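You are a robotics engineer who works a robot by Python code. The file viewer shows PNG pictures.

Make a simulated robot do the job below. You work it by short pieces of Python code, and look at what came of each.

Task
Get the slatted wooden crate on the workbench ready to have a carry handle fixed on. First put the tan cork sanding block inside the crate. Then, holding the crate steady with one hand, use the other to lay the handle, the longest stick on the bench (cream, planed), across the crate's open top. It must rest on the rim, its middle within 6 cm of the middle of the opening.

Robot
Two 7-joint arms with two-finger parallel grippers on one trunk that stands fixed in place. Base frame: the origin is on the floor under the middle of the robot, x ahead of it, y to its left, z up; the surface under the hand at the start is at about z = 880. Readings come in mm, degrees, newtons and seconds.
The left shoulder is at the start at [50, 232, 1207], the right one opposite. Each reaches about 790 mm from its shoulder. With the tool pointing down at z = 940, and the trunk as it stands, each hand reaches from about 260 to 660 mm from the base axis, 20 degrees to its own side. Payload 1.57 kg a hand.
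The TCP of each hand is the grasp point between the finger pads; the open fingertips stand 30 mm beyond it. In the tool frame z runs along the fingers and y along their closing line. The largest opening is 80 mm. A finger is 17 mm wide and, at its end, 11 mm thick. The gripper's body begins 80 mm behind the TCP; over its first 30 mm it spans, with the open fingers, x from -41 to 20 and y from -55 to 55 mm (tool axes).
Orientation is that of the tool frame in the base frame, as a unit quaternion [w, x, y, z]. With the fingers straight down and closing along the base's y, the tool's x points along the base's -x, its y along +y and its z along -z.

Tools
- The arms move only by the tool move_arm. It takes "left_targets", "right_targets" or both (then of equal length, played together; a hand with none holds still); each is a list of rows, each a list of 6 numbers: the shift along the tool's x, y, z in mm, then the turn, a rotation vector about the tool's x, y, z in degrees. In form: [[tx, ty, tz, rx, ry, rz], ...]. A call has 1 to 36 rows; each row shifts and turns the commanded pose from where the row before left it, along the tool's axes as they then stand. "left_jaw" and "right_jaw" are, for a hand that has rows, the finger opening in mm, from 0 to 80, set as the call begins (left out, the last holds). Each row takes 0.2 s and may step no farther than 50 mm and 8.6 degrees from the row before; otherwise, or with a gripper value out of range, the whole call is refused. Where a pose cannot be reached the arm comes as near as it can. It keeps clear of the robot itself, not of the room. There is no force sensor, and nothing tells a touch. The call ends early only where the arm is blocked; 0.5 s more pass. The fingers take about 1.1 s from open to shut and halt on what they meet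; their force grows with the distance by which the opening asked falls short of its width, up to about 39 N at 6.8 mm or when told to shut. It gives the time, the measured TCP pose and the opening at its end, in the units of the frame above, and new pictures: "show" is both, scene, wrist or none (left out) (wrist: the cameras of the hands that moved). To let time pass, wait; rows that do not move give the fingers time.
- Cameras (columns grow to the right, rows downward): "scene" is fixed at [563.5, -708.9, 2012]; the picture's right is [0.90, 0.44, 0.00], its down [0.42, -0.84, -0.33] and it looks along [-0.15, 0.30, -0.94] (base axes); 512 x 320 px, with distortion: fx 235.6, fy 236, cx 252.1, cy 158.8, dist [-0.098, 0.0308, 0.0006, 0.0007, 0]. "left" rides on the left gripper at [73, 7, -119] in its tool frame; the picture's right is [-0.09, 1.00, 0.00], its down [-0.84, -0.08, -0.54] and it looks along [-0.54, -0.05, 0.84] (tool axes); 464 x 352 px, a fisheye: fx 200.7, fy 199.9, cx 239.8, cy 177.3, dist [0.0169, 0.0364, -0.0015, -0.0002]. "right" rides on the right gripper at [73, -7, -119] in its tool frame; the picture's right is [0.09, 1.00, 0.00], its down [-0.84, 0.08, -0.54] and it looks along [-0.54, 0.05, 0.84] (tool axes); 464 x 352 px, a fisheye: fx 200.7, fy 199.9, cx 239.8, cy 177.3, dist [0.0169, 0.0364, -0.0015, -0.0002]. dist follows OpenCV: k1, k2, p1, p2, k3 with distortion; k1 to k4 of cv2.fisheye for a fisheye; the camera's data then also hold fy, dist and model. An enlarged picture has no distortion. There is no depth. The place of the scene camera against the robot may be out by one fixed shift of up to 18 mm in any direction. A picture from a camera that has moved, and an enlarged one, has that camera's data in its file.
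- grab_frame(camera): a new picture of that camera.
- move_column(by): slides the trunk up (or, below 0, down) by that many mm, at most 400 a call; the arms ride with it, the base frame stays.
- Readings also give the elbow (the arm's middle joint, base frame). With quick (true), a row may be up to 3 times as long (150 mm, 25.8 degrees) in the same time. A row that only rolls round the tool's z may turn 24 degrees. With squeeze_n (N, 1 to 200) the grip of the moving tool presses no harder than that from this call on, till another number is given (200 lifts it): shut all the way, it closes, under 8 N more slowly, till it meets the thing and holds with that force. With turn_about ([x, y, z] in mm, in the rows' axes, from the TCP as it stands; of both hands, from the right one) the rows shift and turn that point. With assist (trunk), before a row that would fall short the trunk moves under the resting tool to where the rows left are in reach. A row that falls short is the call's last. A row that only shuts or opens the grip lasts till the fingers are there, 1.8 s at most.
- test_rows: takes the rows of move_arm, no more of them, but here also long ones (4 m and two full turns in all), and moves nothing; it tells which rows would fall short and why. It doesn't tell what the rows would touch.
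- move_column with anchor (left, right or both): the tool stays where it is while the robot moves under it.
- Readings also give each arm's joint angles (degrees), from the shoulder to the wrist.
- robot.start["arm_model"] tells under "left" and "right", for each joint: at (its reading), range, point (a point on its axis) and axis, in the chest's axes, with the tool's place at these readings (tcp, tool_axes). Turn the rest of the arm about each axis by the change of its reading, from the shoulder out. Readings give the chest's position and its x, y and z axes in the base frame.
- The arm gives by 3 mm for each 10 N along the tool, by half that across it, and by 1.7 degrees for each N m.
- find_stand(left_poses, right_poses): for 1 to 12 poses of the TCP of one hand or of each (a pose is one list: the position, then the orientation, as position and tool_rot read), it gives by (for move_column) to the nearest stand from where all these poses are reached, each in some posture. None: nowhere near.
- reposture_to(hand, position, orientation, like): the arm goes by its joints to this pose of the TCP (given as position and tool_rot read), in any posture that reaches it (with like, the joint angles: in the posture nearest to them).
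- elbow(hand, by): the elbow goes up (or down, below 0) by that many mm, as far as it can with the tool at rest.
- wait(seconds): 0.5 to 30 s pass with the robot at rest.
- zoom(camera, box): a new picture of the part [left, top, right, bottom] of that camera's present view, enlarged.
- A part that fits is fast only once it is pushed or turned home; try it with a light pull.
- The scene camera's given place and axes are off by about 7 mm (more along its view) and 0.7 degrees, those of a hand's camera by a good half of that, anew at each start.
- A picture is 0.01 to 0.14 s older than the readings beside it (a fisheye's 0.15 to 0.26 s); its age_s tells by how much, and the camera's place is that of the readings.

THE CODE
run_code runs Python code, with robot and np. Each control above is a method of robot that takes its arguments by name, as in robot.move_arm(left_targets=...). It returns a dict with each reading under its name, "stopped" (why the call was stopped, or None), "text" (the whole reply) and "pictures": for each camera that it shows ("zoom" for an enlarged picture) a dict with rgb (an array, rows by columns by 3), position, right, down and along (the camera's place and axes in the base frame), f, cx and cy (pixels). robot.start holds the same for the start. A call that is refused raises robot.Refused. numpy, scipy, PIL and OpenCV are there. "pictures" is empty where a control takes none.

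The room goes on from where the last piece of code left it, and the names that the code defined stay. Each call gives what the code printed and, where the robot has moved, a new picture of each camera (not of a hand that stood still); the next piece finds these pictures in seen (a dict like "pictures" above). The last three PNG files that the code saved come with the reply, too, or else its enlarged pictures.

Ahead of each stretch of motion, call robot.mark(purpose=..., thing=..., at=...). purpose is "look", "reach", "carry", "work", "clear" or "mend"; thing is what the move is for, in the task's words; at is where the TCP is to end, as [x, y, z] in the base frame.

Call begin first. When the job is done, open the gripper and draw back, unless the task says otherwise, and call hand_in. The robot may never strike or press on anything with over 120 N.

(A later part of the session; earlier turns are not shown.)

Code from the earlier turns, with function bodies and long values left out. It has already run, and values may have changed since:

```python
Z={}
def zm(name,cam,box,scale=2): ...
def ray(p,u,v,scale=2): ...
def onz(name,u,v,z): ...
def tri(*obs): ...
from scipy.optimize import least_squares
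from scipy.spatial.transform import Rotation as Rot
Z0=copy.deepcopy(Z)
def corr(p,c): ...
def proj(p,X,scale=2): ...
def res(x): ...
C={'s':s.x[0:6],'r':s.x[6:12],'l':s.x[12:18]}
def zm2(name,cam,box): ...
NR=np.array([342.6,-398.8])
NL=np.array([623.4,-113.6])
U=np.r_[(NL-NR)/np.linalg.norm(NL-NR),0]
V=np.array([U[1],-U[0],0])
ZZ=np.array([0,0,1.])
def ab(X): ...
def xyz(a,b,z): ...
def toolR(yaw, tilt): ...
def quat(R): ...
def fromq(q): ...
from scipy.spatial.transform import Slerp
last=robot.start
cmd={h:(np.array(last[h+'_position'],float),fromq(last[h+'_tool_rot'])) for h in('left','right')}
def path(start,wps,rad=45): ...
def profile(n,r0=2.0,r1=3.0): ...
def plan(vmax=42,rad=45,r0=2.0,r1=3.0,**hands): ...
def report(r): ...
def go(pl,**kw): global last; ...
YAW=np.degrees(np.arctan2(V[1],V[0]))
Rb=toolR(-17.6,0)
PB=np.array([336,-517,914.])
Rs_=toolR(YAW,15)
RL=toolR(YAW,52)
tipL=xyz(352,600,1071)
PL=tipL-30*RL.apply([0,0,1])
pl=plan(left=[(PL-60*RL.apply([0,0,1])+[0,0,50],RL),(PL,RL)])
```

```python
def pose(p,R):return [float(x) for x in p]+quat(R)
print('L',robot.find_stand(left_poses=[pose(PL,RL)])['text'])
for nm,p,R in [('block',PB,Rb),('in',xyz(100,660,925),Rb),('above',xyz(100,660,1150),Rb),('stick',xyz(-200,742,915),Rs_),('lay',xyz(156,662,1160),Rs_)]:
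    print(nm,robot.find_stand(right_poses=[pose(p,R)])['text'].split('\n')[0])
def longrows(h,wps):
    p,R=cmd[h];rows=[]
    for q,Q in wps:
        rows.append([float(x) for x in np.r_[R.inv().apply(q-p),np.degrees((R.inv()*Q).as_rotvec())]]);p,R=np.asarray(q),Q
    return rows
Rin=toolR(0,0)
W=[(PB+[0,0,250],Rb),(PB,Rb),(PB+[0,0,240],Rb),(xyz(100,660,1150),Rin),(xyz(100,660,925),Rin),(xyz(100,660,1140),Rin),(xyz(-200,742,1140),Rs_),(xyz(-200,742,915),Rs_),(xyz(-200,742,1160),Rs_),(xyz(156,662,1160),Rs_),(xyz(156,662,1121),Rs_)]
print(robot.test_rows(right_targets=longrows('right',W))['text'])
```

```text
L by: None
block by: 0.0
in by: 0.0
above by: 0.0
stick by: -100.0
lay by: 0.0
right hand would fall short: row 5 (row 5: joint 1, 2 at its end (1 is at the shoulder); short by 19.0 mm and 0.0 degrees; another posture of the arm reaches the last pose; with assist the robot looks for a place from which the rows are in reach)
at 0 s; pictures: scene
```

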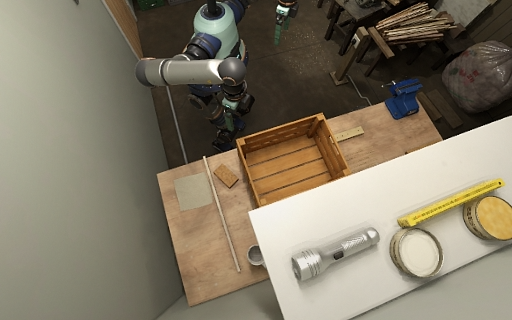

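```python
AM=robot.start['arm_model'];CH=np.array(robot.start['chest position'])
def fk(h,q,ch=None):
    ch=CH if ch is None else ch
    m=AM[h];R=np.eye(3);t=np.zeros(3);pts=[];axs=[]
    for i in range(7):
        p=np.array(m['point'][i]);a=np.array(m['axis'][i]);a=a/np.linalg.norm(a)
        pts.append(R@p+t+ch);axs.append(R@a)
        Ri=Rot.from_rotvec(a*np.radians(q[i]-m['at'][i])).as_matrix()
        t=R@(p-Ri@p)+t;R=R@Ri
    T=np.array(m['tool_axes']).T
    return R@np.array(m['tcp'])+t+ch,Rot.from_matrix(R@T),np.array(pts),np.array(axs)
def ik_all(h,p,R,ch=None,n=60,seed=0):
    rg=np.array(AM[h]['range']);rs=np.random.RandomState(seed);out=[]
    def f(q):
        a,B,_,_=fk(h,q,ch);return np.r_[a-p,(R.inv()*B).as_rotvec()*200]
    for k in range(n):
        s=least_squares(f,rs.uniform(rg[:,0],rg[:,1]),bounds=(rg[:,0],rg[:,1]),max_nfev=60)
        if s.cost<0.5:out.append((s.x,fk(h,s.x,ch)[2][3]))
    return sorted(out,key=lambda o:o[1][2])
for nm,p,R in [('block',PB,Rb),('in',xyz(100,660,925),Rin),('stick',xyz(-200,742,915),Rs_),('lay',xyz(156,662,1121),Rs_)]:
    print(nm)
    for q,e in ik_all('right',p,R,n=30):print('  ',q.round(),e.round())
print('left')
for q,e in ik_all('left',PL,RL,n=30):print('  ',q.round(),e.round())
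```

```text
block
   [ 51.   1.  67.  98. 130. 113. 116.] [ 283. -254. 1025.]
   [  51.    1.   68.   98.  -51. -112.  -65.] [ 285. -253. 1027.]
   [  -2.   56.   19.   98.   56. -109.   13.] [  65. -478. 1043.]
   [ 57.  -1.  73.  98. 123. 108. 112.] [ 300. -244. 1048.]
   [ 71.  -4.  87.  98. -71. -94. -75.] [ 329. -232. 1109.]
   [ 54.  92. -70.  98.  89. -74.  24.] [  62. -526. 1205.]
   [ 97.   1. 112.  98.  86.  67. 102.] [ 343. -253. 1232.]
   [-18. 107. -13.  98. 104. -57.  22.] [  95. -514. 1277.]
   [-22. 111. -14.  98. 109. -52.  20.] [ 106. -508. 1294.]
   [115.  12. 130.  98.  62.  46. 109.] [ 313. -307. 1316.]
   [122.  18. 136.  98.  49.  38. 117.] [ 291. -336. 1340.]
   [-38. 137. -26.  98. -25.  31. 172.] [ 193. -439. 1359.]
in
   [  58.   -1.   40.   61.  -35. -108.  -35.] [ 309. -241. 1063.]
   [ 62.  -5.  50.  61. 134. 104. 140.] [ 317. -223. 1079.]
   [  62.   -5.   50.   61.  -47. -104.  -40.] [ 317. -222. 1080.]
   [  57.   38.  -36.   61.   51. -102.    6.] [ 259. -405. 1088.]
   [ 60.  41. -44.  61.  58. -99.   8.] [ 258. -414. 1101.]
   [  60.   41.  -44.   60. -122.   99. -172.] [ 258. -414. 1102.]
   [ 60.  41. -44.  61.  58. -99.   8.] [ 258. -415. 1102.]
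   [ 68.  -9.  63.  61. -59. -98. -45.] [ 326. -205. 1104.]
   [  62.   42.  -48.   61. -119.   97. -171.] [ 257. -418. 1108.]
   [ 65.  44. -55.  61.  66. -95.  10.] [ 257. -424. 1120.]
   [  65.   44.  -56.   61. -113.   94. -170.] [ 257. -425. 1121.]
   [ 74.  47. -74.  61.  78. -88.  12.] [ 258. -434. 1150.]
   [ 75.  47. -76.  61.  80. -87.  13.] [ 259. -434. 1153.]
   [ 83. -12.  93.  61.  93.  83. 131.] [ 341. -191. 1171.]
   [ 82.  48. -90.  61.  88. -82.  13.] [ 261. -436. 1176.]
   [  93.   46. -111.   61.  -79.   74. -168.] [ 267. -432. 1209.]
   [ 97.  -8. 120.  61.  69.  69. 133.] [ 343. -208. 1230.]
stick
   [ 42.  28.  54.  68. 164.  98. 161.] [ 228. -383. 1025.]
   [ 24.  45.  30.  68.  21. -97.   4.] [ 147. -446. 1026.]
   [ 61.  20.  76.  68. -47. -88. -36.] [ 290. -348. 1079.]
   [ 11.  73.  -5.  68.  65. -77.  26.] [  87. -513. 1123.]
   [  57.   85.  -71.   68.  -95.   63. -150.] [  92. -523. 1186.]
   [ 88.  20. 106.  68.  98.  65. 133.] [ 320. -350. 1189.]
   [ 90.  20. 108.  68.  95.  62. 132.] [ 320. -352. 1199.]
   [-43. 110.   0.  68. 118. -43.  25.] [ 134. -508. 1264.]
   [ -43.  110.   -1.   68.  -61.   43. -155.] [ 135. -508. 1265.]
   [-55. 134. -28.  68.   7.  30. 167.] [ 222. -451. 1304.]
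lay
   [  77.   -7.   31.   64.  -46. -115.   11.] [ 340. -207. 1154.]
   [  77.   -7.   31.   64.  133.  115. -169.] [ 340. -206. 1155.]
   [  78.   -9.   36.   64.  128.  113. -171.] [ 340. -196. 1161.]
   [  82.   34.  -47.   64.   50. -113.   58.] [ 302. -385. 1186.]
   [  84.  -15.   50.   64.  -66. -106.    5.] [ 338. -171. 1186.]
   [  83.   34.  -47.   64.   50. -113.   58.] [ 302. -384. 1186.]
   [  83.   35.  -49.   64. -128.  113. -121.] [ 301. -387. 1190.]
   [  85.  -17.   54.   64.  -70. -104.    3.] [ 337. -163. 1193.]
   [  90.   38.  -64.   64. -117.  107. -117.] [ 292. -400. 1215.]
   [  92.   39.  -68.   64. -114.  106. -117.] [ 290. -402. 1221.]
   [  93.   39.  -69.   64. -113.  105. -117.] [ 290. -403. 1223.]
   [102.  41. -88.  64.  80. -97.  66.] [ 281. -408. 1257.]
   [ 119.  -18.  120.   64.   54.   71. -172.] [ 305. -157. 1335.]
   [-56. 146.  48.  64. 111. -78.  64.] [ 266. -385. 1336.]
   [ 120.  -18.  122.   64.   53.   70. -172.] [ 304. -158. 1337.]
   [ -54.  147.   44.   64.  -66.   77. -117.] [ 265. -381. 1343.]
left
   [ 71. -23. -22.  39.  24. -60. -12.] [ 310.  111. 1136.]
   [ 80. -13. -57.  39.  55. -51.   1.] [ 331.  150. 1166.]
   [ 80. -13. -58.  39.  55. -51.   1.] [ 331.  151. 1166.]
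   [ 87. -10. -79.  39.  75. -44.   6.] [ 337.  162. 1196.]
   [ 89. -10. -84.  39.  80. -41.   6.] [ 337.  164. 1204.]
   [ 90. -10. -86.  39.  81. -41.   7.] [ 337.  164. 1207.]
   [  93.   -9.  -95.   40.  -90.   37. -172.] [ 337.  165. 1220.]
   [  93.   -9.  -95.   40.  -90.   37. -172.] [ 337.  165. 1221.]
   [  93.   -9.  -95.   40.  -90.   37. -172.] [ 337.  165. 1221.]
at 0 s; pictures: none, as the robot has not moved
```

```python
for d in (40,60,80,100,120):
    W2=[(p+[0,0,d],R) for p,R in W]
    r=robot.test_rows(right_targets=longrows('right',W2))
    print(d,r['text'].split('\n')[0])
    WL=[(PL-60*RL.apply([0,0,1])+[0,0,60+d],RL),(PL+[0,0,d],RL)]
    print('   L',robot.test_rows(left_targets=longrows('left',WL))['text'].split('\n')[0])
print(r.keys())
d=100
for nm,p,R in [('block',PB,Rb),('above',xyz(100,660,1150),Rin),('in',xyz(100,660,925),Rin),('stick',xyz(-200,742,915),Rs_),('lay',xyz(156,662,1121),Rs_)]:
    print(nm)
    for q,e in ik_all('right',p,R,ch=CH-[0,0,d],n=50):
        if q[1]>90 and q[5]<0:print('  ',q.round(),e.round())
```

```text
40 every row is in reach
   L left hand would fall short: row 2 (row 2: joint 7 at its end (1 is at the shoulder); short by 6.0 mm and 0.0 degrees; another posture of the arm reaches the last pose; with assist the robot looks for a place from which the rows are in reach)
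60 every row is in reach
   L left hand would fall short: row 2 (row 2: joint 7 at its end (1 is at the shoulder); short by 18.0 mm and 0.0 degrees; another posture of the arm reaches the last pose; with assist the robot looks for a place from which the rows are in reach)
80 right hand would fall short: row 10 (row 10: joint 2 at its end (1 is at the shoulder); short by 12.0 mm and 0.0 degrees; another posture of the arm reaches the last pose; with assist the robot looks for a place from which the rows are in reach)
   L left hand would fall short: row 2 (row 2: joint 7 at its end (1 is at the shoulder); short by 42.0 mm and 0.0 degrees; another posture of the arm reaches the last pose; with assist the robot looks for a place from which the rows are in reach)
100 right hand would fall short: row 4, 6, 10 (row 4: joint 2, 6 at its end (1 is at the shoulder); short by 18.0 mm and 1.0 degrees; another posture of the arm reaches the last pose; with assist the robot looks for a place from which the rows are in reach)
   L left hand would fall short: row 2 (row 2: joint 7 at its end (1 is at the shoulder); short by 109.0 mm and 0.0 degrees; another posture of the arm reaches the last pose; with assist the robot looks for a place from which the rows are in reach)
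120 right hand would fall short: row 4, 6, 10, 11 (row 4: joint 2, 6 at its end (1 is at the shoulder); short by 33.0 mm and 2.0 degrees; another posture of the arm reaches the last pose; with assist the robot looks for a place from which the rows are in reach)
   L left hand would fall short: row 1, 2 (row 1: joint 7 at its end (1 is at the shoulder); short by 9.0 mm and 2.0 degrees; another posture of the arm reaches the last pose; with assist the robot looks for a place from which the rows are in reach)
dict_keys(['stopped', 'text', 'right hand would fall short', 'pictures'])
block
   [ 80.  94. -77. 100.  91. -93.  24.] [  51. -527. 1110.]
   [ 42.  96. -42. 100.  94. -89.  23.] [  50. -526. 1127.]
   [ 20. 100. -25. 100.  99. -83.  23.] [  52. -523. 1154.]
   [ 17. 102. -24. 100. 100. -82.  23.] [  53. -522. 1159.]
   [-10. 128. -24. 100. 129. -56.  10.] [  98. -469. 1274.]
   [-13. 133. -26. 100. 137. -51.   5.] [ 113. -452. 1291.]
   [-23. 146. -33. 100. 161. -43. -13.] [ 158. -405. 1318.]
above
in
   [-66. 137.  49.  62. 117. -78.  10.] [ 261. -422. 1185.]
   [-66. 137.  49.  62. 117. -78.  10.] [ 261. -422. 1185.]
   [-60. 142.  32.  62. 131. -72.   5.] [ 266. -403. 1212.]
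   [-57. 146.  24.  62. 139. -69.   2.] [ 269. -389. 1225.]
   [-57. 147.  22.  62. 141. -68.   1.] [ 270. -386. 1228.]
stick
   [-23.  96.  17.  71.  90. -73.  29.] [  83. -524. 1134.]
   [-17. 108.  -6.  71. 108. -61.  27.] [  97. -511. 1187.]
   [-19. 112.  -9.  71. 113. -58.  25.] [ 103. -506. 1199.]
   [-21. 117. -14.  71. 123. -53.  22.] [ 115. -497. 1218.]
   [-28. 127. -25.  71. 146. -45.  11.] [ 148. -470. 1249.]
lay
   [ -66.  147.   90.   49.   83. -105.   58.] [ 286. -375. 1210.]
   [ -66.  147.   90.   49.   83. -105.   58.] [ 286. -375. 1210.]
   [ -66.  147.   90.   49.   83. -105.   58.] [ 286. -375. 1210.]
   [ -66.  147.   90.   49.   83. -105.   58.] [ 286. -375. 1210.]
   [ -66.  147.   90.   49.   83. -105.   58.] [ 286. -375. 1210.]
at 0 s; pictures: scene
```

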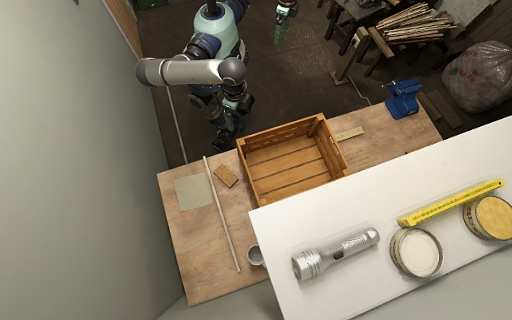

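```python
d=45
for tilt in (45,52,60):
  for roll in (0,180):
    R=toolR(YAW,tilt)*Rot.from_euler('z',roll,degrees=True)
    P=xyz(352,600,1071)-30*R.apply([0,0,1])
    WL=[(P-40*R.apply([0,0,1])+[0,0,60+d],R),(P+[0,0,d],R)]
    print(tilt,roll,np.round(longrows('left',WL)[0]),robot.test_rows(left_targets=longrows('left',WL))['text'].split('\n')[0])
for tilt in (15,20,25):
  Rs_=toolR(YAW,tilt)
  for d in (35,45,55,65):
    W=[(PB+[0,0,250],Rb),(PB,Rb),(PB+[0,0,240],Rb),(xyz(100,660,1150),Rin),(xyz(100,660,915),Rin),(xyz(100,660,1150),Rin),(xyz(-200,736,1150),Rs_),(xyz(-200,736,913),Rs_),(xyz(-200,736,1165),Rs_),(xyz(156,656,1165),Rs_),(xyz(156,656,1121),Rs_),(xyz(156,620,1200),Rs_)]
    print(tilt,d,robot.test_rows(right_targets=longrows('right',[(p+[0,0,d],R) for p,R in W]))['text'].split('\n')[0])
```

```text
45 0 [-291. -135.   97.   18.  -43.   42.] left hand would fall short: row 1, 2 (row 1: joint 7 at its end (1 is at the shoulder); short by 22.0 mm and 4.0 degrees; the last pose is in reach with the trunk moved by 50.0 mm; with assist the robot looks for a place from which the rows are in reach)
45 180 [-291. -135.   97.   53.   22. -127.] every row is in reach
52 0 [-287. -131.  104.   20.  -49.   41.] left hand would fall short: row 2 (row 2: joint 7 at its end (1 is at the shoulder); short by 16.0 mm and 0.0 degrees; another posture of the arm reaches the last pose; with assist the robot looks for a place from which the rows are in reach)
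52 180 [-287. -131.  104.   60.   25. -124.] every row is in reach
60 0 [-283. -127.  112.   23.  -57.   40.] every row is in reach
60 180 [-283. -127.  112.   69.   28. -120.] every row is in reach
15 35 every row is in reach
15 45 every row is in reach
15 55 every row is in reach
15 65 right hand would fall short: row 12 (row 12: joint 2 at its end (1 is at the shoulder); short by 11.0 mm and 0.0 degrees; another posture of the arm reaches the last pose; with assist the robot looks for a place from which the rows are in reach)
20 35 every row is in reach
20 45 every row is in reach
20 55 every row is in reach
20 65 every row is in reach
25 35 every row is in reach
25 45 every row is in reach
25 55 every row is in reach
25 65 every row is in reach
at 0 s; pictures: scene
```

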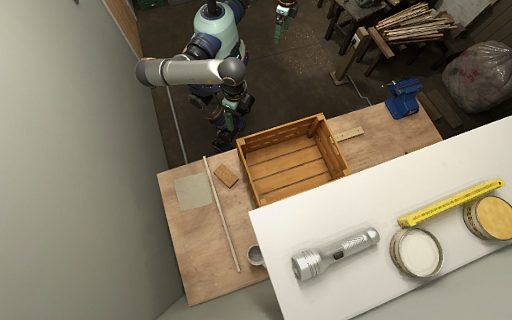

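```python
robot.mark(purpose='reach',thing='tan cork sanding block',at=[336,-517,914])
r=robot.move_column(by=-45)
dz=r['chest position'][2]-CH[2];print(dz)
for h in cmd: cmd[h]=(cmd[h][0]+[0,0,-45],cmd[h][1])
report(r)
pl=plan(right=[(np.array([336,-517,1150.]),Rb),(np.array([336,-517,985.]),Rb)],rad=60)
print(robot.test_rows(**pl[0])['text'].split('\n')[0])
r=go(pl,right_jaw=80)
```

```text
-42.0
left [ 347.8   -1.9 1277.7] ab [ 242.7  249.2 1277.7] err [-0.6 -0.6 -0.1] 0.0 gap 80.1 elbow [270.6, 241.8, 1355.3] j [130.3, 5.5, -78.5, 69.5, -54.3, 115.0, -103.5]
right [ 354.  -391.8 1264.2] ab [ -30.8  527.1 1264.2] err [-1.2 -0.6 -0.1] 0.0 gap 80.3 elbow [89.1, -431.5, 1374.8] j [-5.7, 135.5, 24.6, 81.7, 134.9, -107.4, 11.7]
stopped None clock 1.2 chest [0.5, -0.4, 1163.2]
every row is in reach
left [ 348.1   -2.  1277.3] ab [ 242.8  249.5 1277.3] err [-0.3 -0.7 -0.5] 0.0 gap 80.1 elbow [271.8, 239.8, 1355.6] j [130.4, 5.4, -78.5, 69.1, -54.3, 115.2, -103.6]
right [ 335.  -517.1  983.9] ab [-133.4  601.5  983.9] err [-1.  -0.1 -1.1] 0.19 gap 80.3 elbow [51.2, -518.6, 1220.8] j [16.6, 102.7, -21.3, 99.7, 101.2, -84.0, 22.4]
stopped None clock 3.8 chest [-0.1, 1.0, 1161.1]
at 4 s; pictures: scene, right, left
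```

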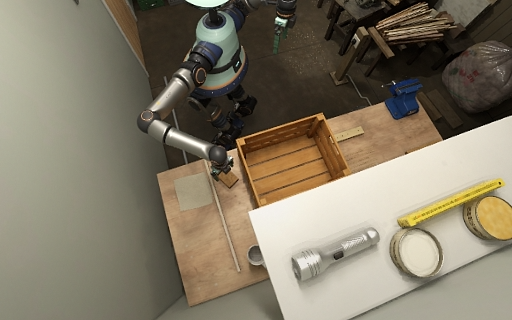

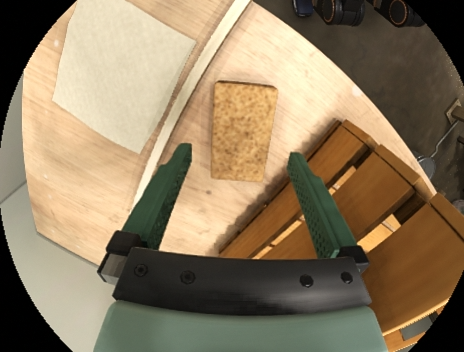

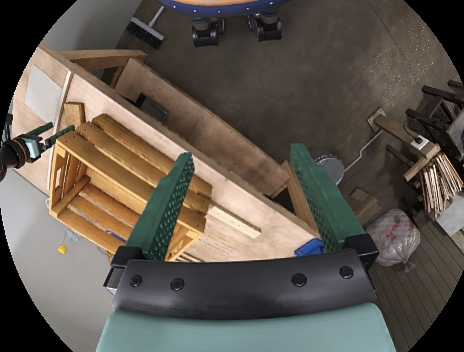

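```python
R_start={'r':fromq(robot.start['right_tool_rot']),'l':fromq(robot.start['left_tool_rot'])}
def zm3(name,cam,box):
    zm(name,cam,box);Z0[name]=dict(Z[name]);c=C[name[0]].copy()
    if cam!='scene':
        D=fromq(last[cam+'_tool_rot'])*R_start[name[0]].inv();c=np.r_[D.apply(c[:3]),D.apply(c[3:])]
    Z[name]=corr(Z[name],c)
zm3('r4','right',[160,50,320,210])
zm3('r5','right',[110,0,290,220])
```

```text
r4 482.1 231.2 375.3 (464, 464, 3) [ 0.5 -0.1 -0.8]
r5 287.0 326.9 392.3 (464, 464, 3) [ 0.5 -0.1 -0.8]
at 4 s; pictures: r4.png, r5.png
```

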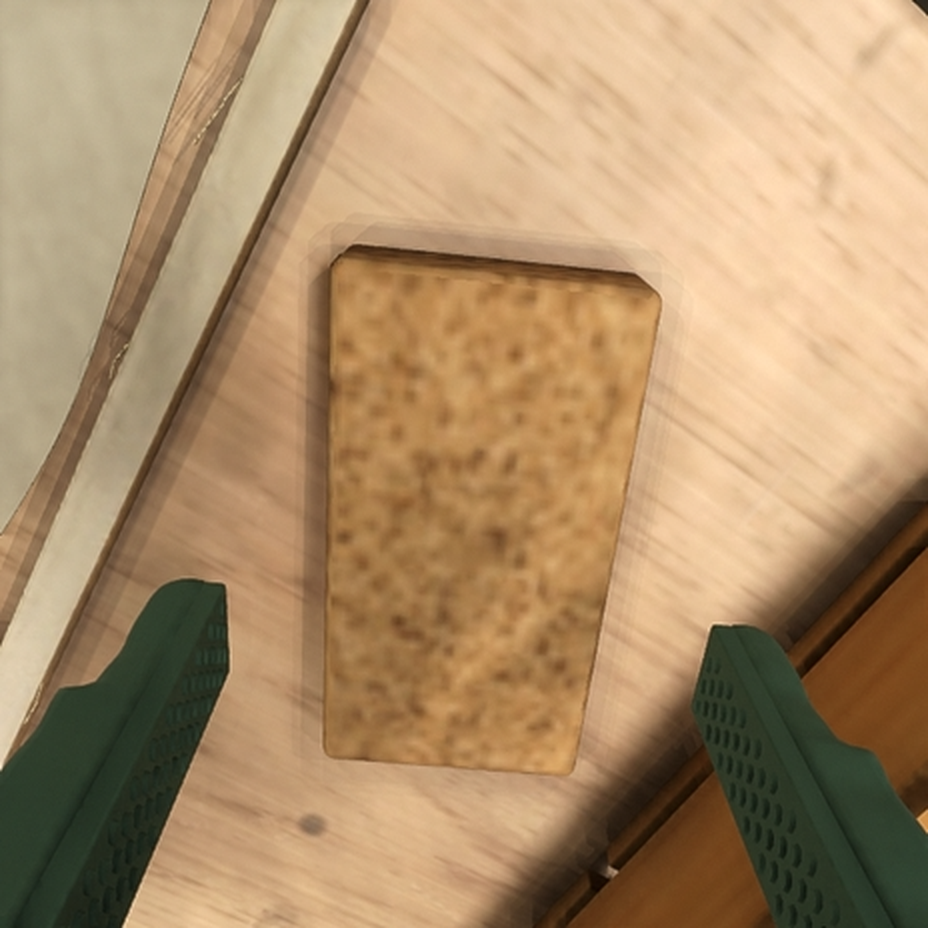

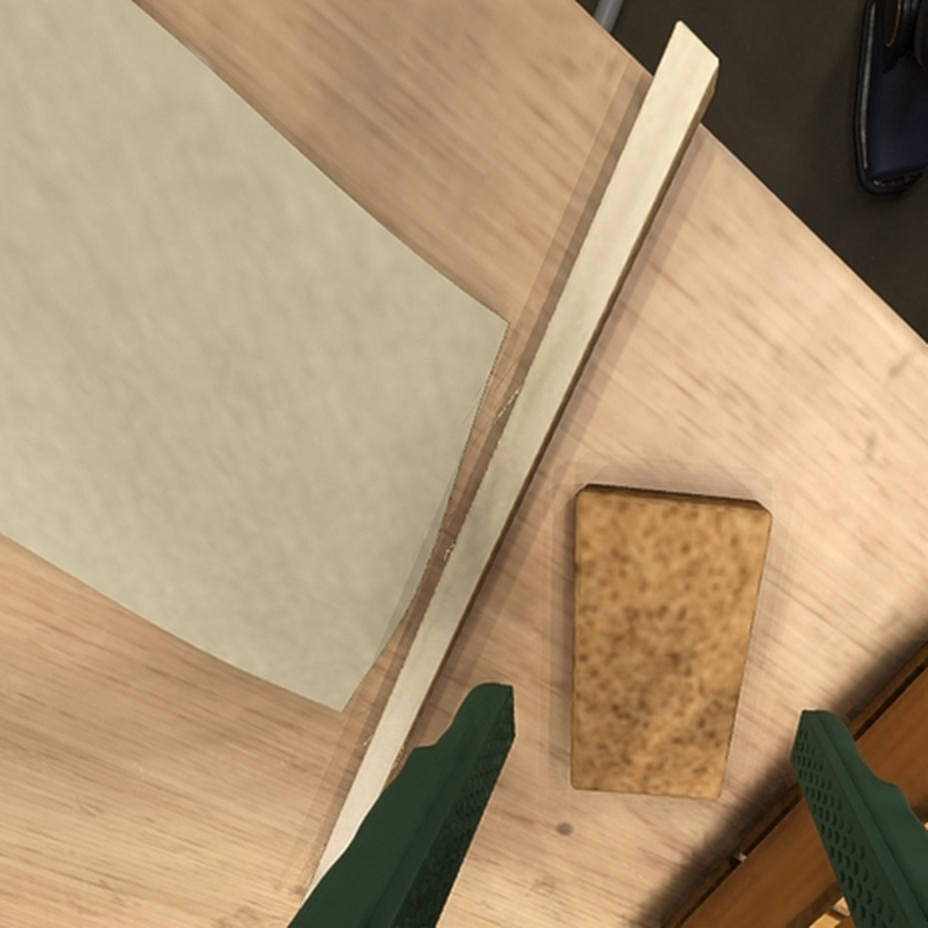

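```python
print('knot',tri(('r4',312,824),('r1',603,636),('s3',625,540)))
print('knot',tri(('r4',312,824),('r1',603,636)))
print('cloth',tri(('r5',509,323),('r1',633,345)),tri(('r5',343,712),('r1',490,513)))
for a_,b_,c_ in [((330,264),(647,433),(393,290)),((662,297),(735,472),(488,196)),((573,776),(692,623),(660,358)),((323,756),(612,594),(563,457))]:
    print(tri(('r4',*a_),('r1',*b_),('s3',*c_)))
for z in (900,905,910):
    B=np.array([onz('r4',*uv,z) for uv in [(330,264),(662,297),(573,776),(323,756)]]);dv=B[2]+B[3]-B[0]-B[1]
    print(z,B.mean(0),np.linalg.norm(B[0]-B[1]),np.linalg.norm(B[1]-B[2]),np.degrees(np.arctan2(dv[1],dv[0])))
# fingertips in tool frame
p=np.array(last['right_position']);R=fromq(last['right_tool_rot'])
for uv in [(224,584),(229,657),(712,626),(693,703)]:
    print(R.inv().apply(onz('r4',*uv,p[2]-30)-p))
print('stick end',ab(tri(('r5',679,20),('r1',722,264),('s3',279,124))[0]),ab(tri(('r5',719,60),('r1',737,286),('s3',302,116))[0]))
```

```text
knot (array([ 419.4, -580.1,  879.1]), [1.9, 1.5, 1.0])
knot (array([ 416.2, -577.3,  886.1]), [0.8, 0.8])
cloth (array([ 231.5, -537.2,  892.5]), [1.5, 1.5]) (array([ 337.3, -650.4,  886.3]), [1.5, 1.5])
(array([ 277.4, -529.1,  904.7]), [1.4, 0.7, 0.9])
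(array([ 294.7, -470.5,  907.1]), [2.2, 1.8, 1.7])
(array([ 398.4, -503. ,  905.5]), [2.9, 3.4, 2.4])
(array([ 381.6, -562.3,  904.4]), [2.1, 1.5, 1.5])
900 [ 342.  -515.3  900. ] 63.8194907356015 112.42464149482096 -17.234459446196734
905 [ 340.1 -514.9  905. ] 62.25195755904191 109.6632694848805 -17.23445944619676
910 [ 338.1 -514.5  910. ] 60.684424382482455 106.90189747493997 -17.234459446196713
[  6.5 -38.6  30.1]
[ -7.1 -38.3  30.1]
[ 6.8 44.  29.9]
[-8.4 44.2 29.9]
stick end [-210.8  469.8  892.2] [-198.9  469.7  892.3]
at 4 s; pictures: none, as the robot has not moved
```

```python
robot.mark(purpose='reach',thing='tan cork sanding block',at=[338,-517,916])
r=go(plan(right=[(np.array([338.5,-517,916.5]),Rb)],vmax=32,r0=1.5,r1=2.5))
def grip(h,w,**kw):
    global last
    last=robot.move_arm(**{h+'_targets':[[0]*6],h+'_jaw':w},**kw);report(last);return last
r=grip('right',0,squeeze_n=20)
```

```text
left [ 348.1   -2.  1277.3] ab [ 242.8  249.5 1277.3] err [-0.3 -0.7 -0.5] 0.0 gap 80.1 elbow [271.8, 239.8, 1355.6] j [130.4, 5.4, -78.5, 69.1, -54.3, 115.2, -103.6]
right [ 338.9 -516.5  917.3] ab [-130.3  603.9  917.3] err [0.4 0.5 0.8] 0.16 gap 80.3 elbow [62.7, -524.0, 1190.1] j [13.3, 96.9, -25.9, 98.9, 94.9, -76.8, 23.4]
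stopped None clock 4.9 chest [-0.1, 1.0, 1161.1]
left [ 348.1   -2.  1277.3] ab [ 242.8  249.5 1277.3] err [-0.3 -0.7 -0.5] 0.0 gap 80.1 elbow [271.8, 239.8, 1355.6] j [130.4, 5.4, -78.5, 69.1, -54.3, 115.2, -103.6]
right [ 338.8 -516.5  917.2] ab [-130.4  603.8  917.2] err [0.3 0.5 0.7] 0.27 gap 0.3 elbow [62.7, -524.0, 1190.1] j [13.3, 97.0, -25.9, 98.9, 94.9, -76.7, 23.4]
stopped None clock 8.2 chest [-0.1, 1.0, 1161.1]
at 8 s; pictures: scene, right
```

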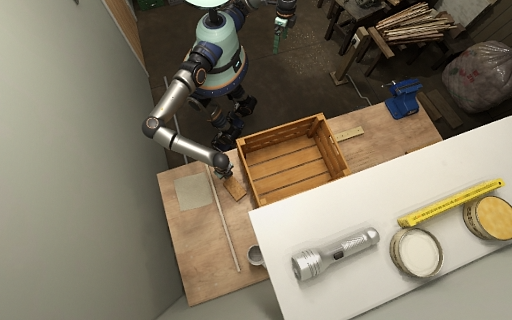

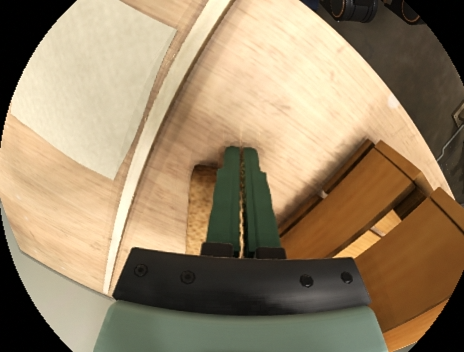

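```python
print(r['text'])
zm3('s7','scene',[200,150,270,215])
zm3('r6','right',[160,110,320,270])
zm3('l4','left',[20,80,110,170])
```

```text
clock: 8.2
left_position: [348.1, -2.0, 1277.3]
left_tool_rot: [0.0, -0.001, 1.0, 0.0]
left_finger_gap: 80.1
left_joint angles: [130.4, 5.4, -78.5, 69.1, -54.3, 115.2, -103.6]
left_elbow: [271.8, 239.8, 1355.6]
right_position: [338.8, -516.5, 917.2]
right_tool_rot: [-0.001, 0.151, 0.988, -0.001]
right_finger_gap: 0.3
right_joint angles: [13.3, 97.0, -25.9, 98.9, 94.9, -76.7, 23.4]
right_elbow: [62.7, -524.0, 1190.1]
right joints allow a turn about the tool's z of: [150.0, -190.0]
trunk travel left (down, up): [-330.0, 113.0]
chest position: [-0.1, 1.0, 1161.1]
chest axes: [[1.0, 0.0, 0.0], [0.0, 1.0, 0.0], [0.0, 0.0, 1.0]]
s7 1151.4 340.6 43.2 (320, 512, 3) [-0.1  0.3 -0.9]
r6 514.9 231.0 191.5 (464, 464, 3) [ 0.5 -0.1 -0.8]
l4 412.6 770.2 411.7 (464, 464, 3) [ 0.5 -0.1 -0.8]
at 8 s; pictures: s7.png, r6.png, l4.png
```

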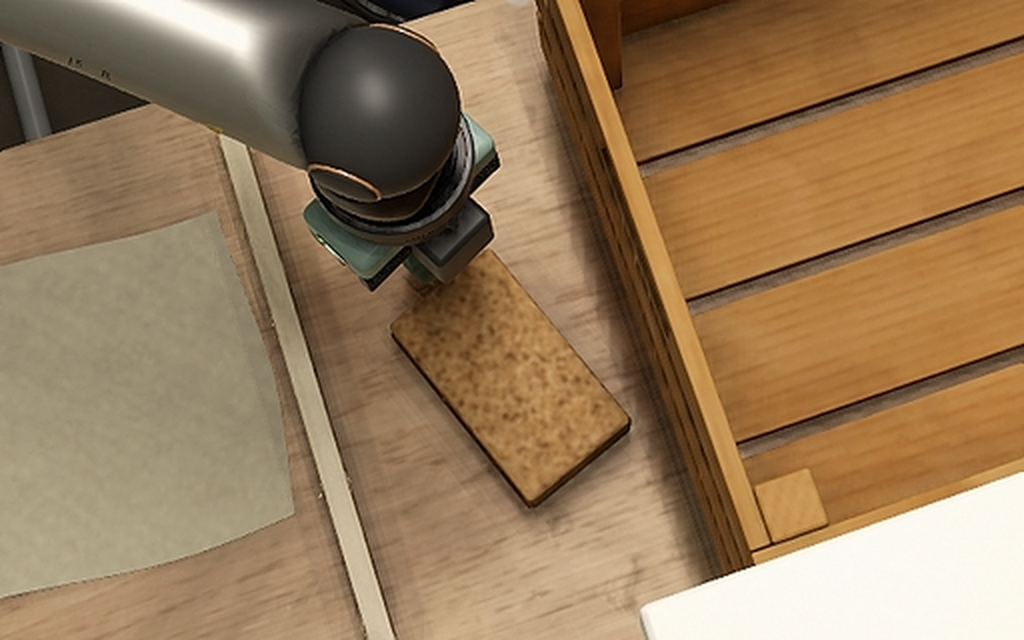

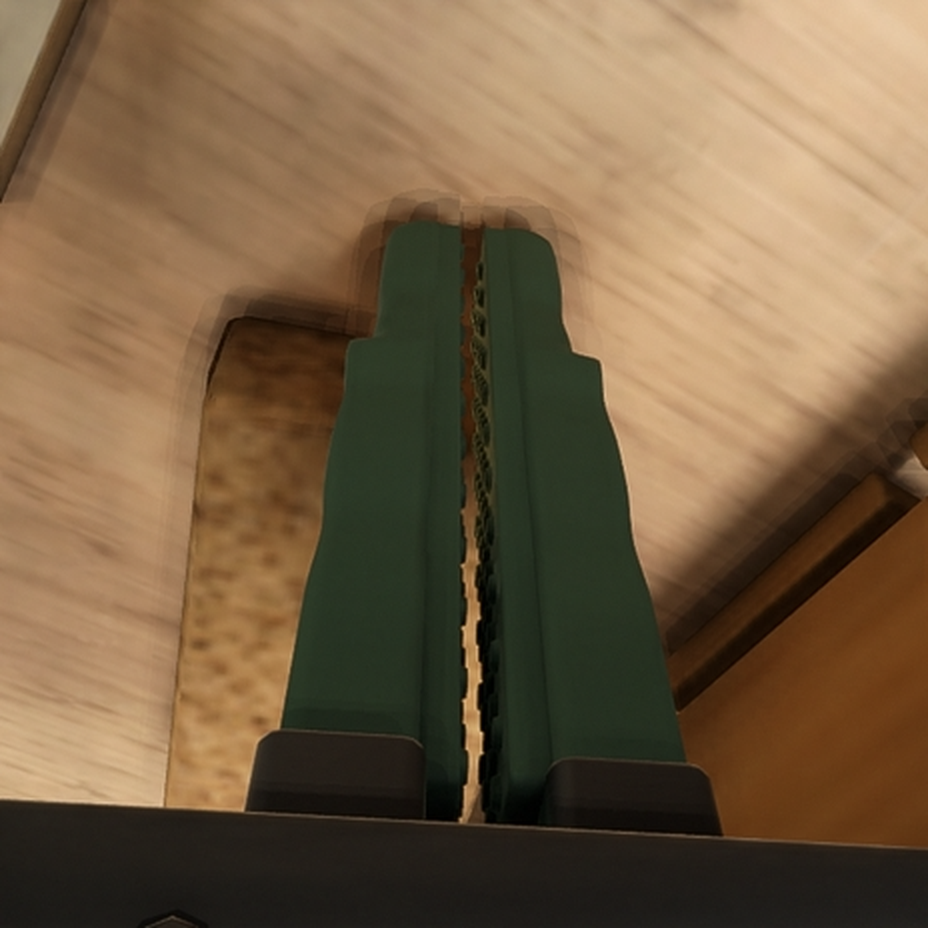

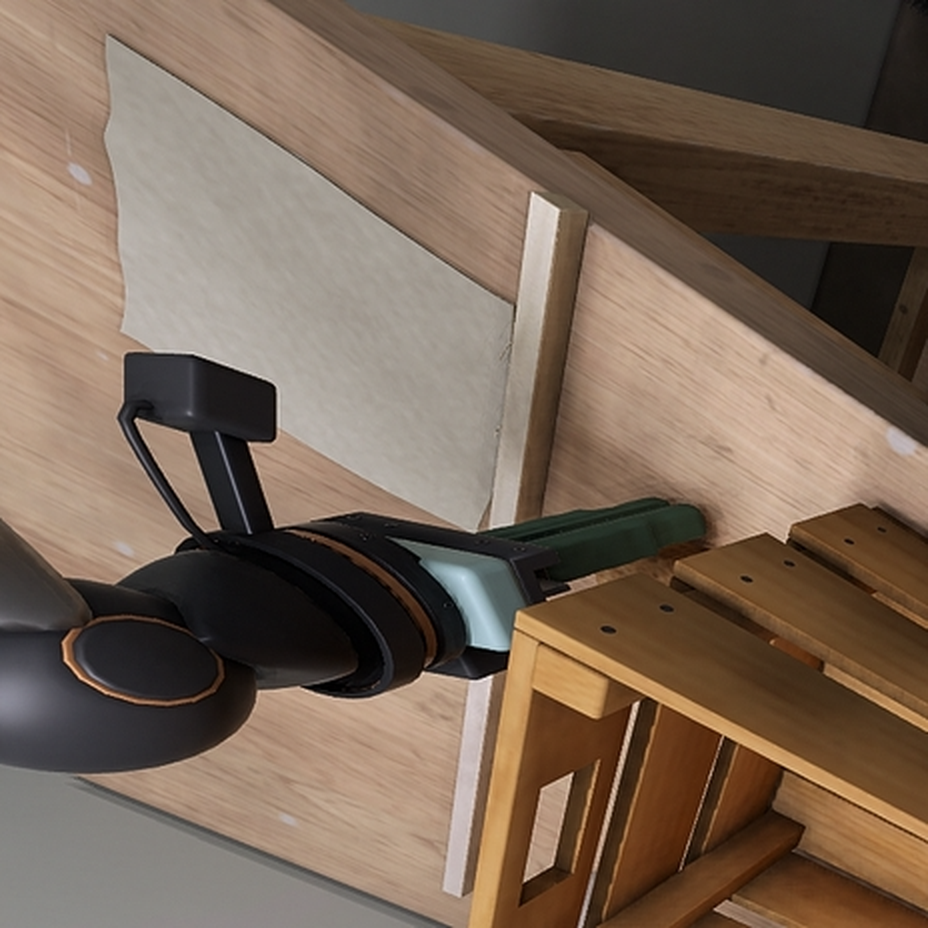

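```python
B=np.array([onz('s7',*uv,905) for uv in [(391,327),(492,249),(629,420),(531,501)]]);print(B,B.mean(0),ab(B.mean(0)),[ab(b) for b in B])
dv=B[2]+B[3]-B[0]-B[1];print(np.degrees(np.arctan2(dv[1],dv[0])),np.linalg.norm(B[2]-B[3]),np.linalg.norm(B[0]-B[3]))
p=np.array(last['right_position']);R=fromq(last['right_tool_rot'])
print([R.inv().apply(b-p) for b in B])
for uv,z in [((232,318),880),((350,336),880),((205,400),905),((166,800),905)]:
    X=onz('r6',*uv,z);print(X,R.inv().apply(X-p))
print('crate FR',ab(onz('s7',752,566,1086)),'NR',ab(onz('l4',516,626,1086)))
print(tri(('r6',205,400),('s7',391,327)))
```

```text
[[ 341.3 -558.4  905. ]
 [ 367.  -502.6  905. ]
 [ 464.3 -548.4  905. ]
 [ 440.  -602.9  905. ]] [ 403.1 -553.1  905. ] [-111.3  675.3  905. ] [array([-158.5,  635. ,  905. ]), array([-100.7,  614.1,  905. ]), array([-65. , 715.6, 905. ]), array([-120.9,  736.6,  905. ])]
-24.718650865305058 59.70041584608097 108.3181436428961
[array([-14.9, -39.2,  12.3]), array([-22.8,  21.7,  12.1]), array([-129.3,    7.1,   12. ]), array([-122.4,  -52.2,   12.1])]
[ 342.9 -558.3  880. ] [-16.5 -38.6  37.3]
[ 350.6 -539.3  880. ] [-18.1 -18.2  37.2]
[ 343.3 -557.8  905. ] [-16.6 -38.   12.3]
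[ 435.8 -599.5  905. ] [-117.4  -50.2   12.1]
crate FR [ -46.7  818.9 1086. ] NR [ -44.9  529.1 1086. ]
(array([ 342. , -557.9,  906.3]), [0.8, 0.8])
at 8 s; pictures: none, as the robot has not moved
```

```python
Rb2=toolR(-24.7,15);dz2=Rb2.apply([0,0,1])
tipB=np.array([402.0,-553.0,885.5]);PB2=tipB-30*dz2
robot.mark(purpose='mend',thing='tan cork sanding block',at=[float(x) for x in PB2])
p0=cmd['right'][0]
wps=[(p0+[-2,0,36],toolR(-20,5)),(PB2+[-12,4,38],Rb2),(PB2,Rb2)]
pl=plan(right=wps,vmax=18,rad=22,r0=1.2,r1=2)
print(len(pl[0]['right_targets']),robot.test_rows(**pl[0])['text'].split('\n')[0])
r=go(pl,right_jaw=80)
zm3('r7','right',[130,60,350,280])
```

```text
10 every row is in reach
left [ 348.1   -2.  1277.3] ab [ 242.8  249.5 1277.3] err [-0.3 -0.7 -0.5] 0.0 gap 80.1 elbow [271.8, 239.8, 1355.6] j [130.4, 5.4, -78.5, 69.1, -54.3, 115.2, -103.6]
right [ 394.2 -550.   914.6] ab [-115.4  666.8  914.6] err [-0.7 -0.2  0.1] 0.18 gap 79.8 elbow [64.4, -528.1, 1173.9] j [14.2, 93.7, -25.8, 95.4, 84.7, -65.0, 31.0]
stopped None clock 10.6 chest [-0.1, 1.0, 1161.1]
r7 340.8 231.3 250.4 (464, 464, 3) [ 0.7 -0.3 -0.7]
at 11 s; pictures: scene, right, r7.png
```

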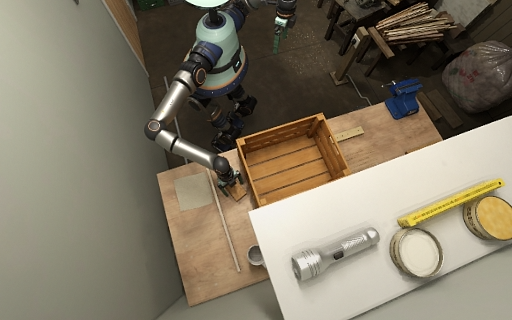

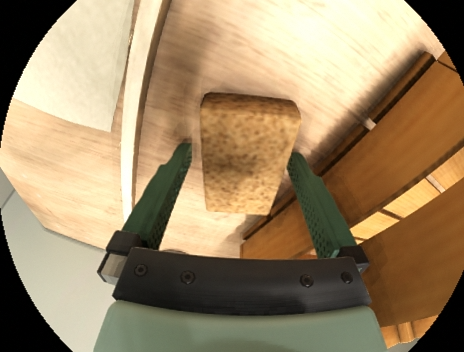

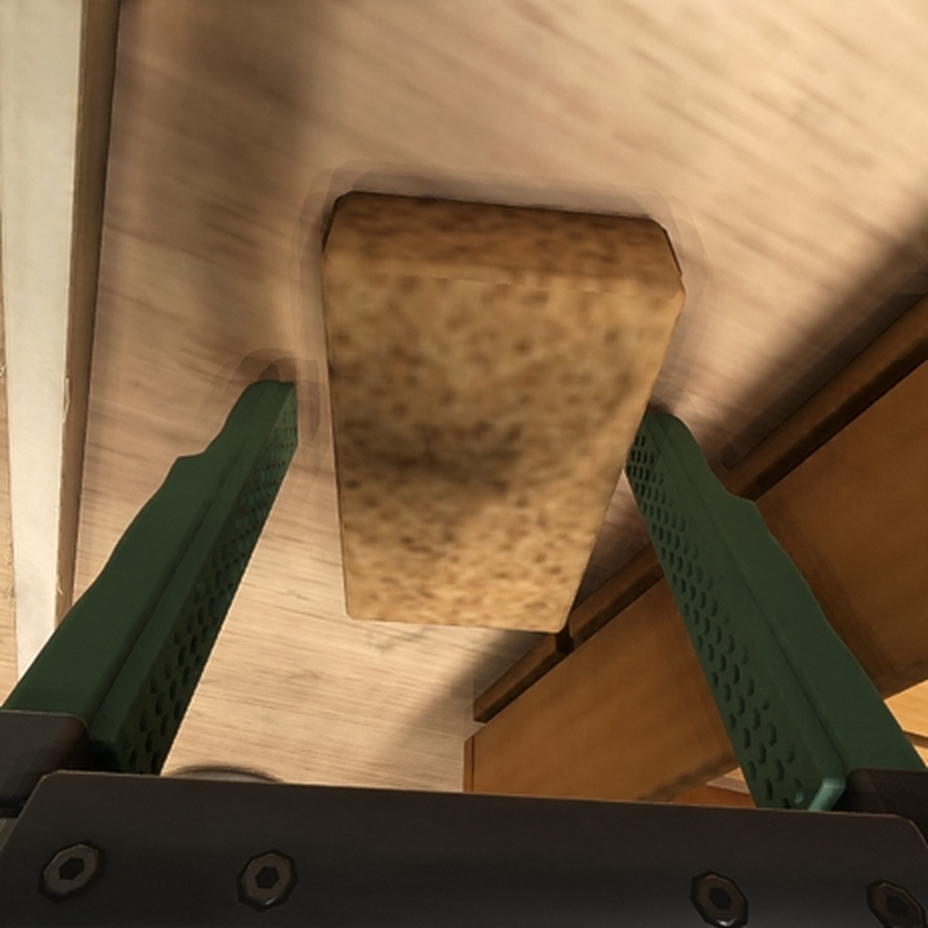

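```python
r=grip('right',53,squeeze_n=20)
```

```text
left [ 348.    -2.  1277.3] ab [ 242.7  249.4 1277.3] err [-0.4 -0.7 -0.5] 0.0 gap 80.1 elbow [271.8, 239.8, 1355.6] j [130.4, 5.4, -78.5, 69.1, -54.3, 115.2, -103.6]
right [ 394.2 -550.2  914.8] ab [-115.5  666.9  914.8] err [-0.7 -0.4  0.3] 0.18 gap 61.0 elbow [64.4, -528.1, 1173.9] j [14.2, 93.7, -25.8, 95.4, 84.7, -65.0, 31.0]
stopped None clock 12.0 chest [-0.1, 1.0, 1161.1]
at 12 s; pictures: scene, right
```

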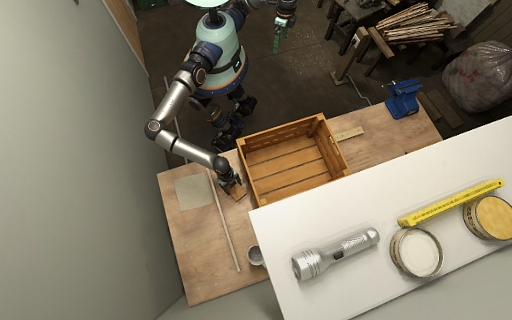

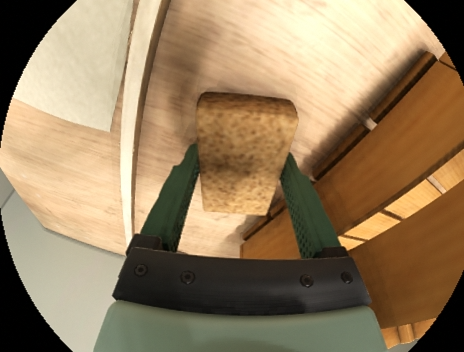

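```python
Rin=toolR(0,15);tipIn=xyz(135,690,895.5);PIN=tipIn-30*Rin.apply([0,0,1])
robot.mark(purpose='carry',thing='tan cork sanding block',at=[float(x) for x in PIN])
top1=PB2-12*U;top1[2]=1165
top2=PIN.copy();top2[2]=1165
mid=PIN.copy();mid[2]=1090
wps=[(top1,Rb2),(top2,Rin),(mid,Rin)]
pl=plan(right=wps,vmax=40,rad=45)
print(len(pl[0]['right_targets']),robot.test_rows(**plan(right=wps+[(PIN,Rin)])[0])['text'].split('\n')[0])
r=go(pl,show='both')
```

```text
17 every row is in reach
left [ 348.1   -2.1 1277.3] ab [ 242.7  249.5 1277.3] err [-0.3 -0.8 -0.5] 0.0 gap 80.1 elbow [271.6, 241.1, 1352.0] j [130.3, 5.5, -78.5, 69.5, -54.3, 115.0, -103.5]
right [ 578.  -387.2 1089.9] ab [ 129.6  683.5 1089.9] err [-0.6  0.7 -0.1] 0.26 gap 61.0 elbow [242.5, -413.6, 1299.3] j [-50.2, 140.0, 39.4, 62.6, 124.3, -71.2, 8.2]
stopped None clock 15.8 chest [-0.2, -0.0, 1162.1]
at 16 s; pictures: scene, right
```

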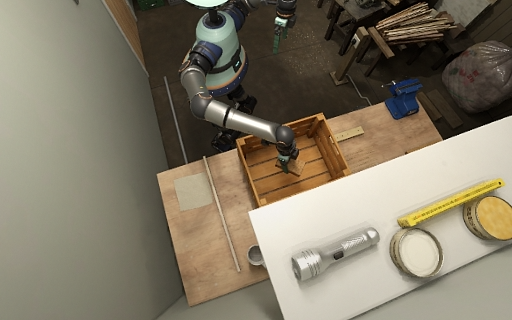

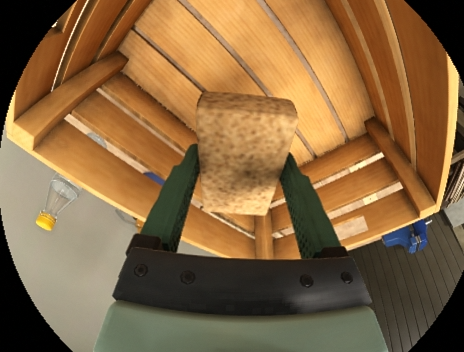

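```python
zm3('r8','right',[90,0,230,130])
zm3('r9','right',[270,60,440,250])
zm3('r10','right',[30,130,190,260])
```

```text
r8 383.5 475.6 556.4 (464, 464, 3) [ 0.7  0.1 -0.7]
r9 309.0 -43.3 295.9 (464, 464, 3) [ 0.7  0.1 -0.7]
r10 331.6 547.9 182.5 (464, 464, 3) [ 0.7  0.1 -0.7]
at 16 s; pictures: r8.png, r9.png, r10.png
```

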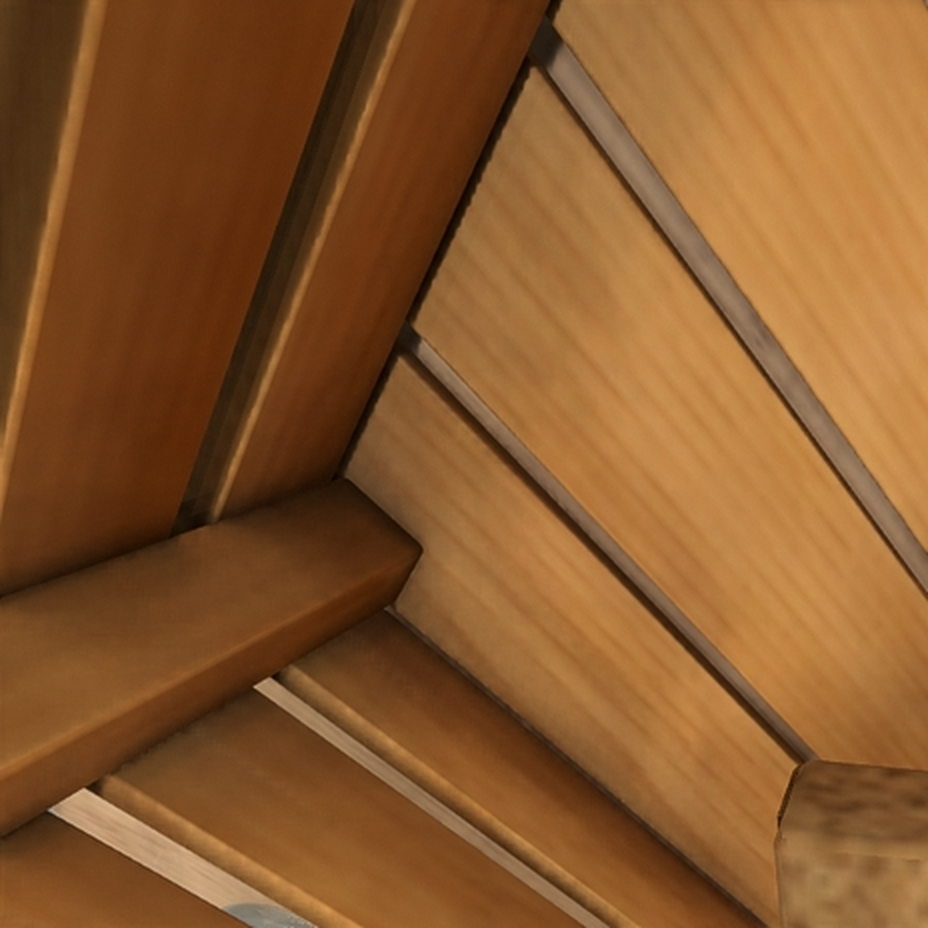

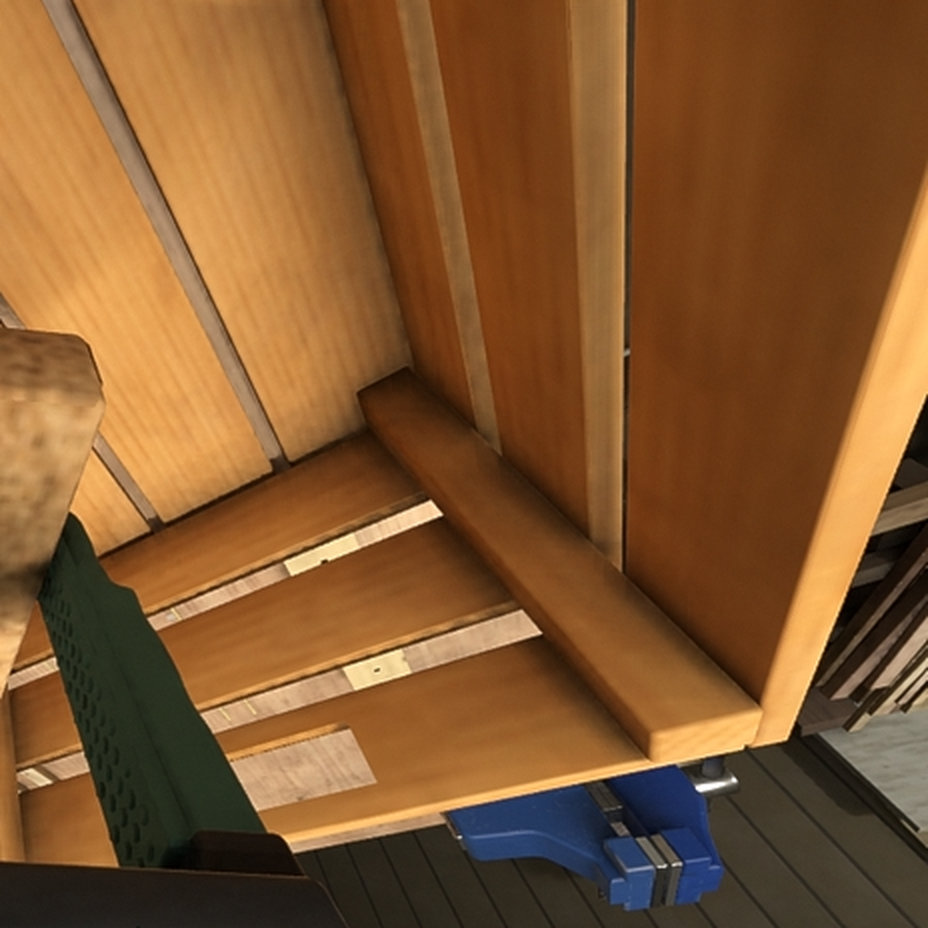

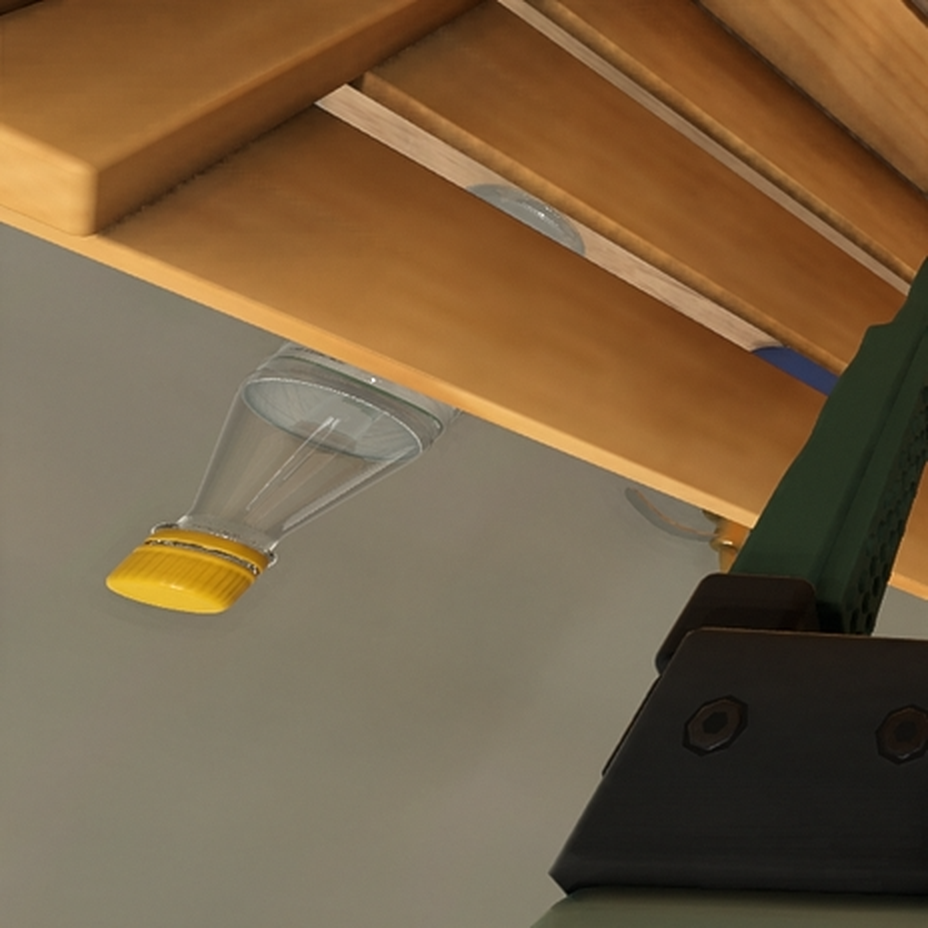

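```python
def T(nm,*o):X,e=tri(*o);print(nm,ab(X),e)
T('FR post foot',('r8',423,549),('l3',693,66))
T('FR post top',('r10',90,168),('l3',403,279),('s7',806,467))
T('FR post top',('r10',90,168),('l3',403,279))
T('NL post foot',('r9',358,392),('s1',581,198))
T('NL post top',('r9',651,733),('s1',645,97))
T('gap',('r9',270,463),('s1',626,231),('r2',738,535))
T('gap',('r9',150,522),('s1',661,305),('r2',668,578))
T('cap',('r10',165,592),('l3',386,531))
print(ab(onz('r8',423,549,889)),ab(onz('r9',358,392,889)))
```

```text
FR post foot [-14.4 790.  890.7] [0.4, 0.4]
FR post top [ -13.5  790.2 1088.2] [0.4, 0.5, 0.2]
FR post top [ -16.4  798.5 1083.4] [0.4, 0.4]
NL post foot [323.  553.5 891.8] [0.4, 0.4]
NL post top [ 326.1  554.9 1085.4] [1.5, 1.5]
gap [348.  598.2 886.4] [4.2, 4.2, 0.8]
gap [347.7 671.4 887. ] [4.3, 3.3, 1.1]
cap [  14.3 1009.5 1097.3] [0.9, 0.9]
[-14.4 791.1 889. ] [325.3 553.3 889. ]
at 16 s; pictures: none, as the robot has not moved
```

```python
PIN[2]=925.2
r=go(plan(right=[(PIN,Rin)],vmax=38,r0=1.5,r1=3.5),show='both')
```

```text
left [ 347.7   -1.8 1277.4] ab [ 242.7  249.  1277.4] err [-0.7 -0.5 -0.4] 0.0 gap 80.1 elbow [271.6, 241.1, 1352.0] j [130.2, 5.5, -78.5, 69.5, -54.3, 115.0, -103.4]
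right [ 577.8 -389.6  926.3] ab [127.8 685.1 926.3] err [-0.8 -1.7  1.1] 0.13 gap 61.0 elbow [261.9, -422.8, 1242.8] j [-65.9, 137.6, 36.6, 69.1, 118.8, -50.2, 12.8]
stopped None clock 17.7 chest [-0.5, 0.3, 1162.2]
at 18 s; pictures: scene, right
```

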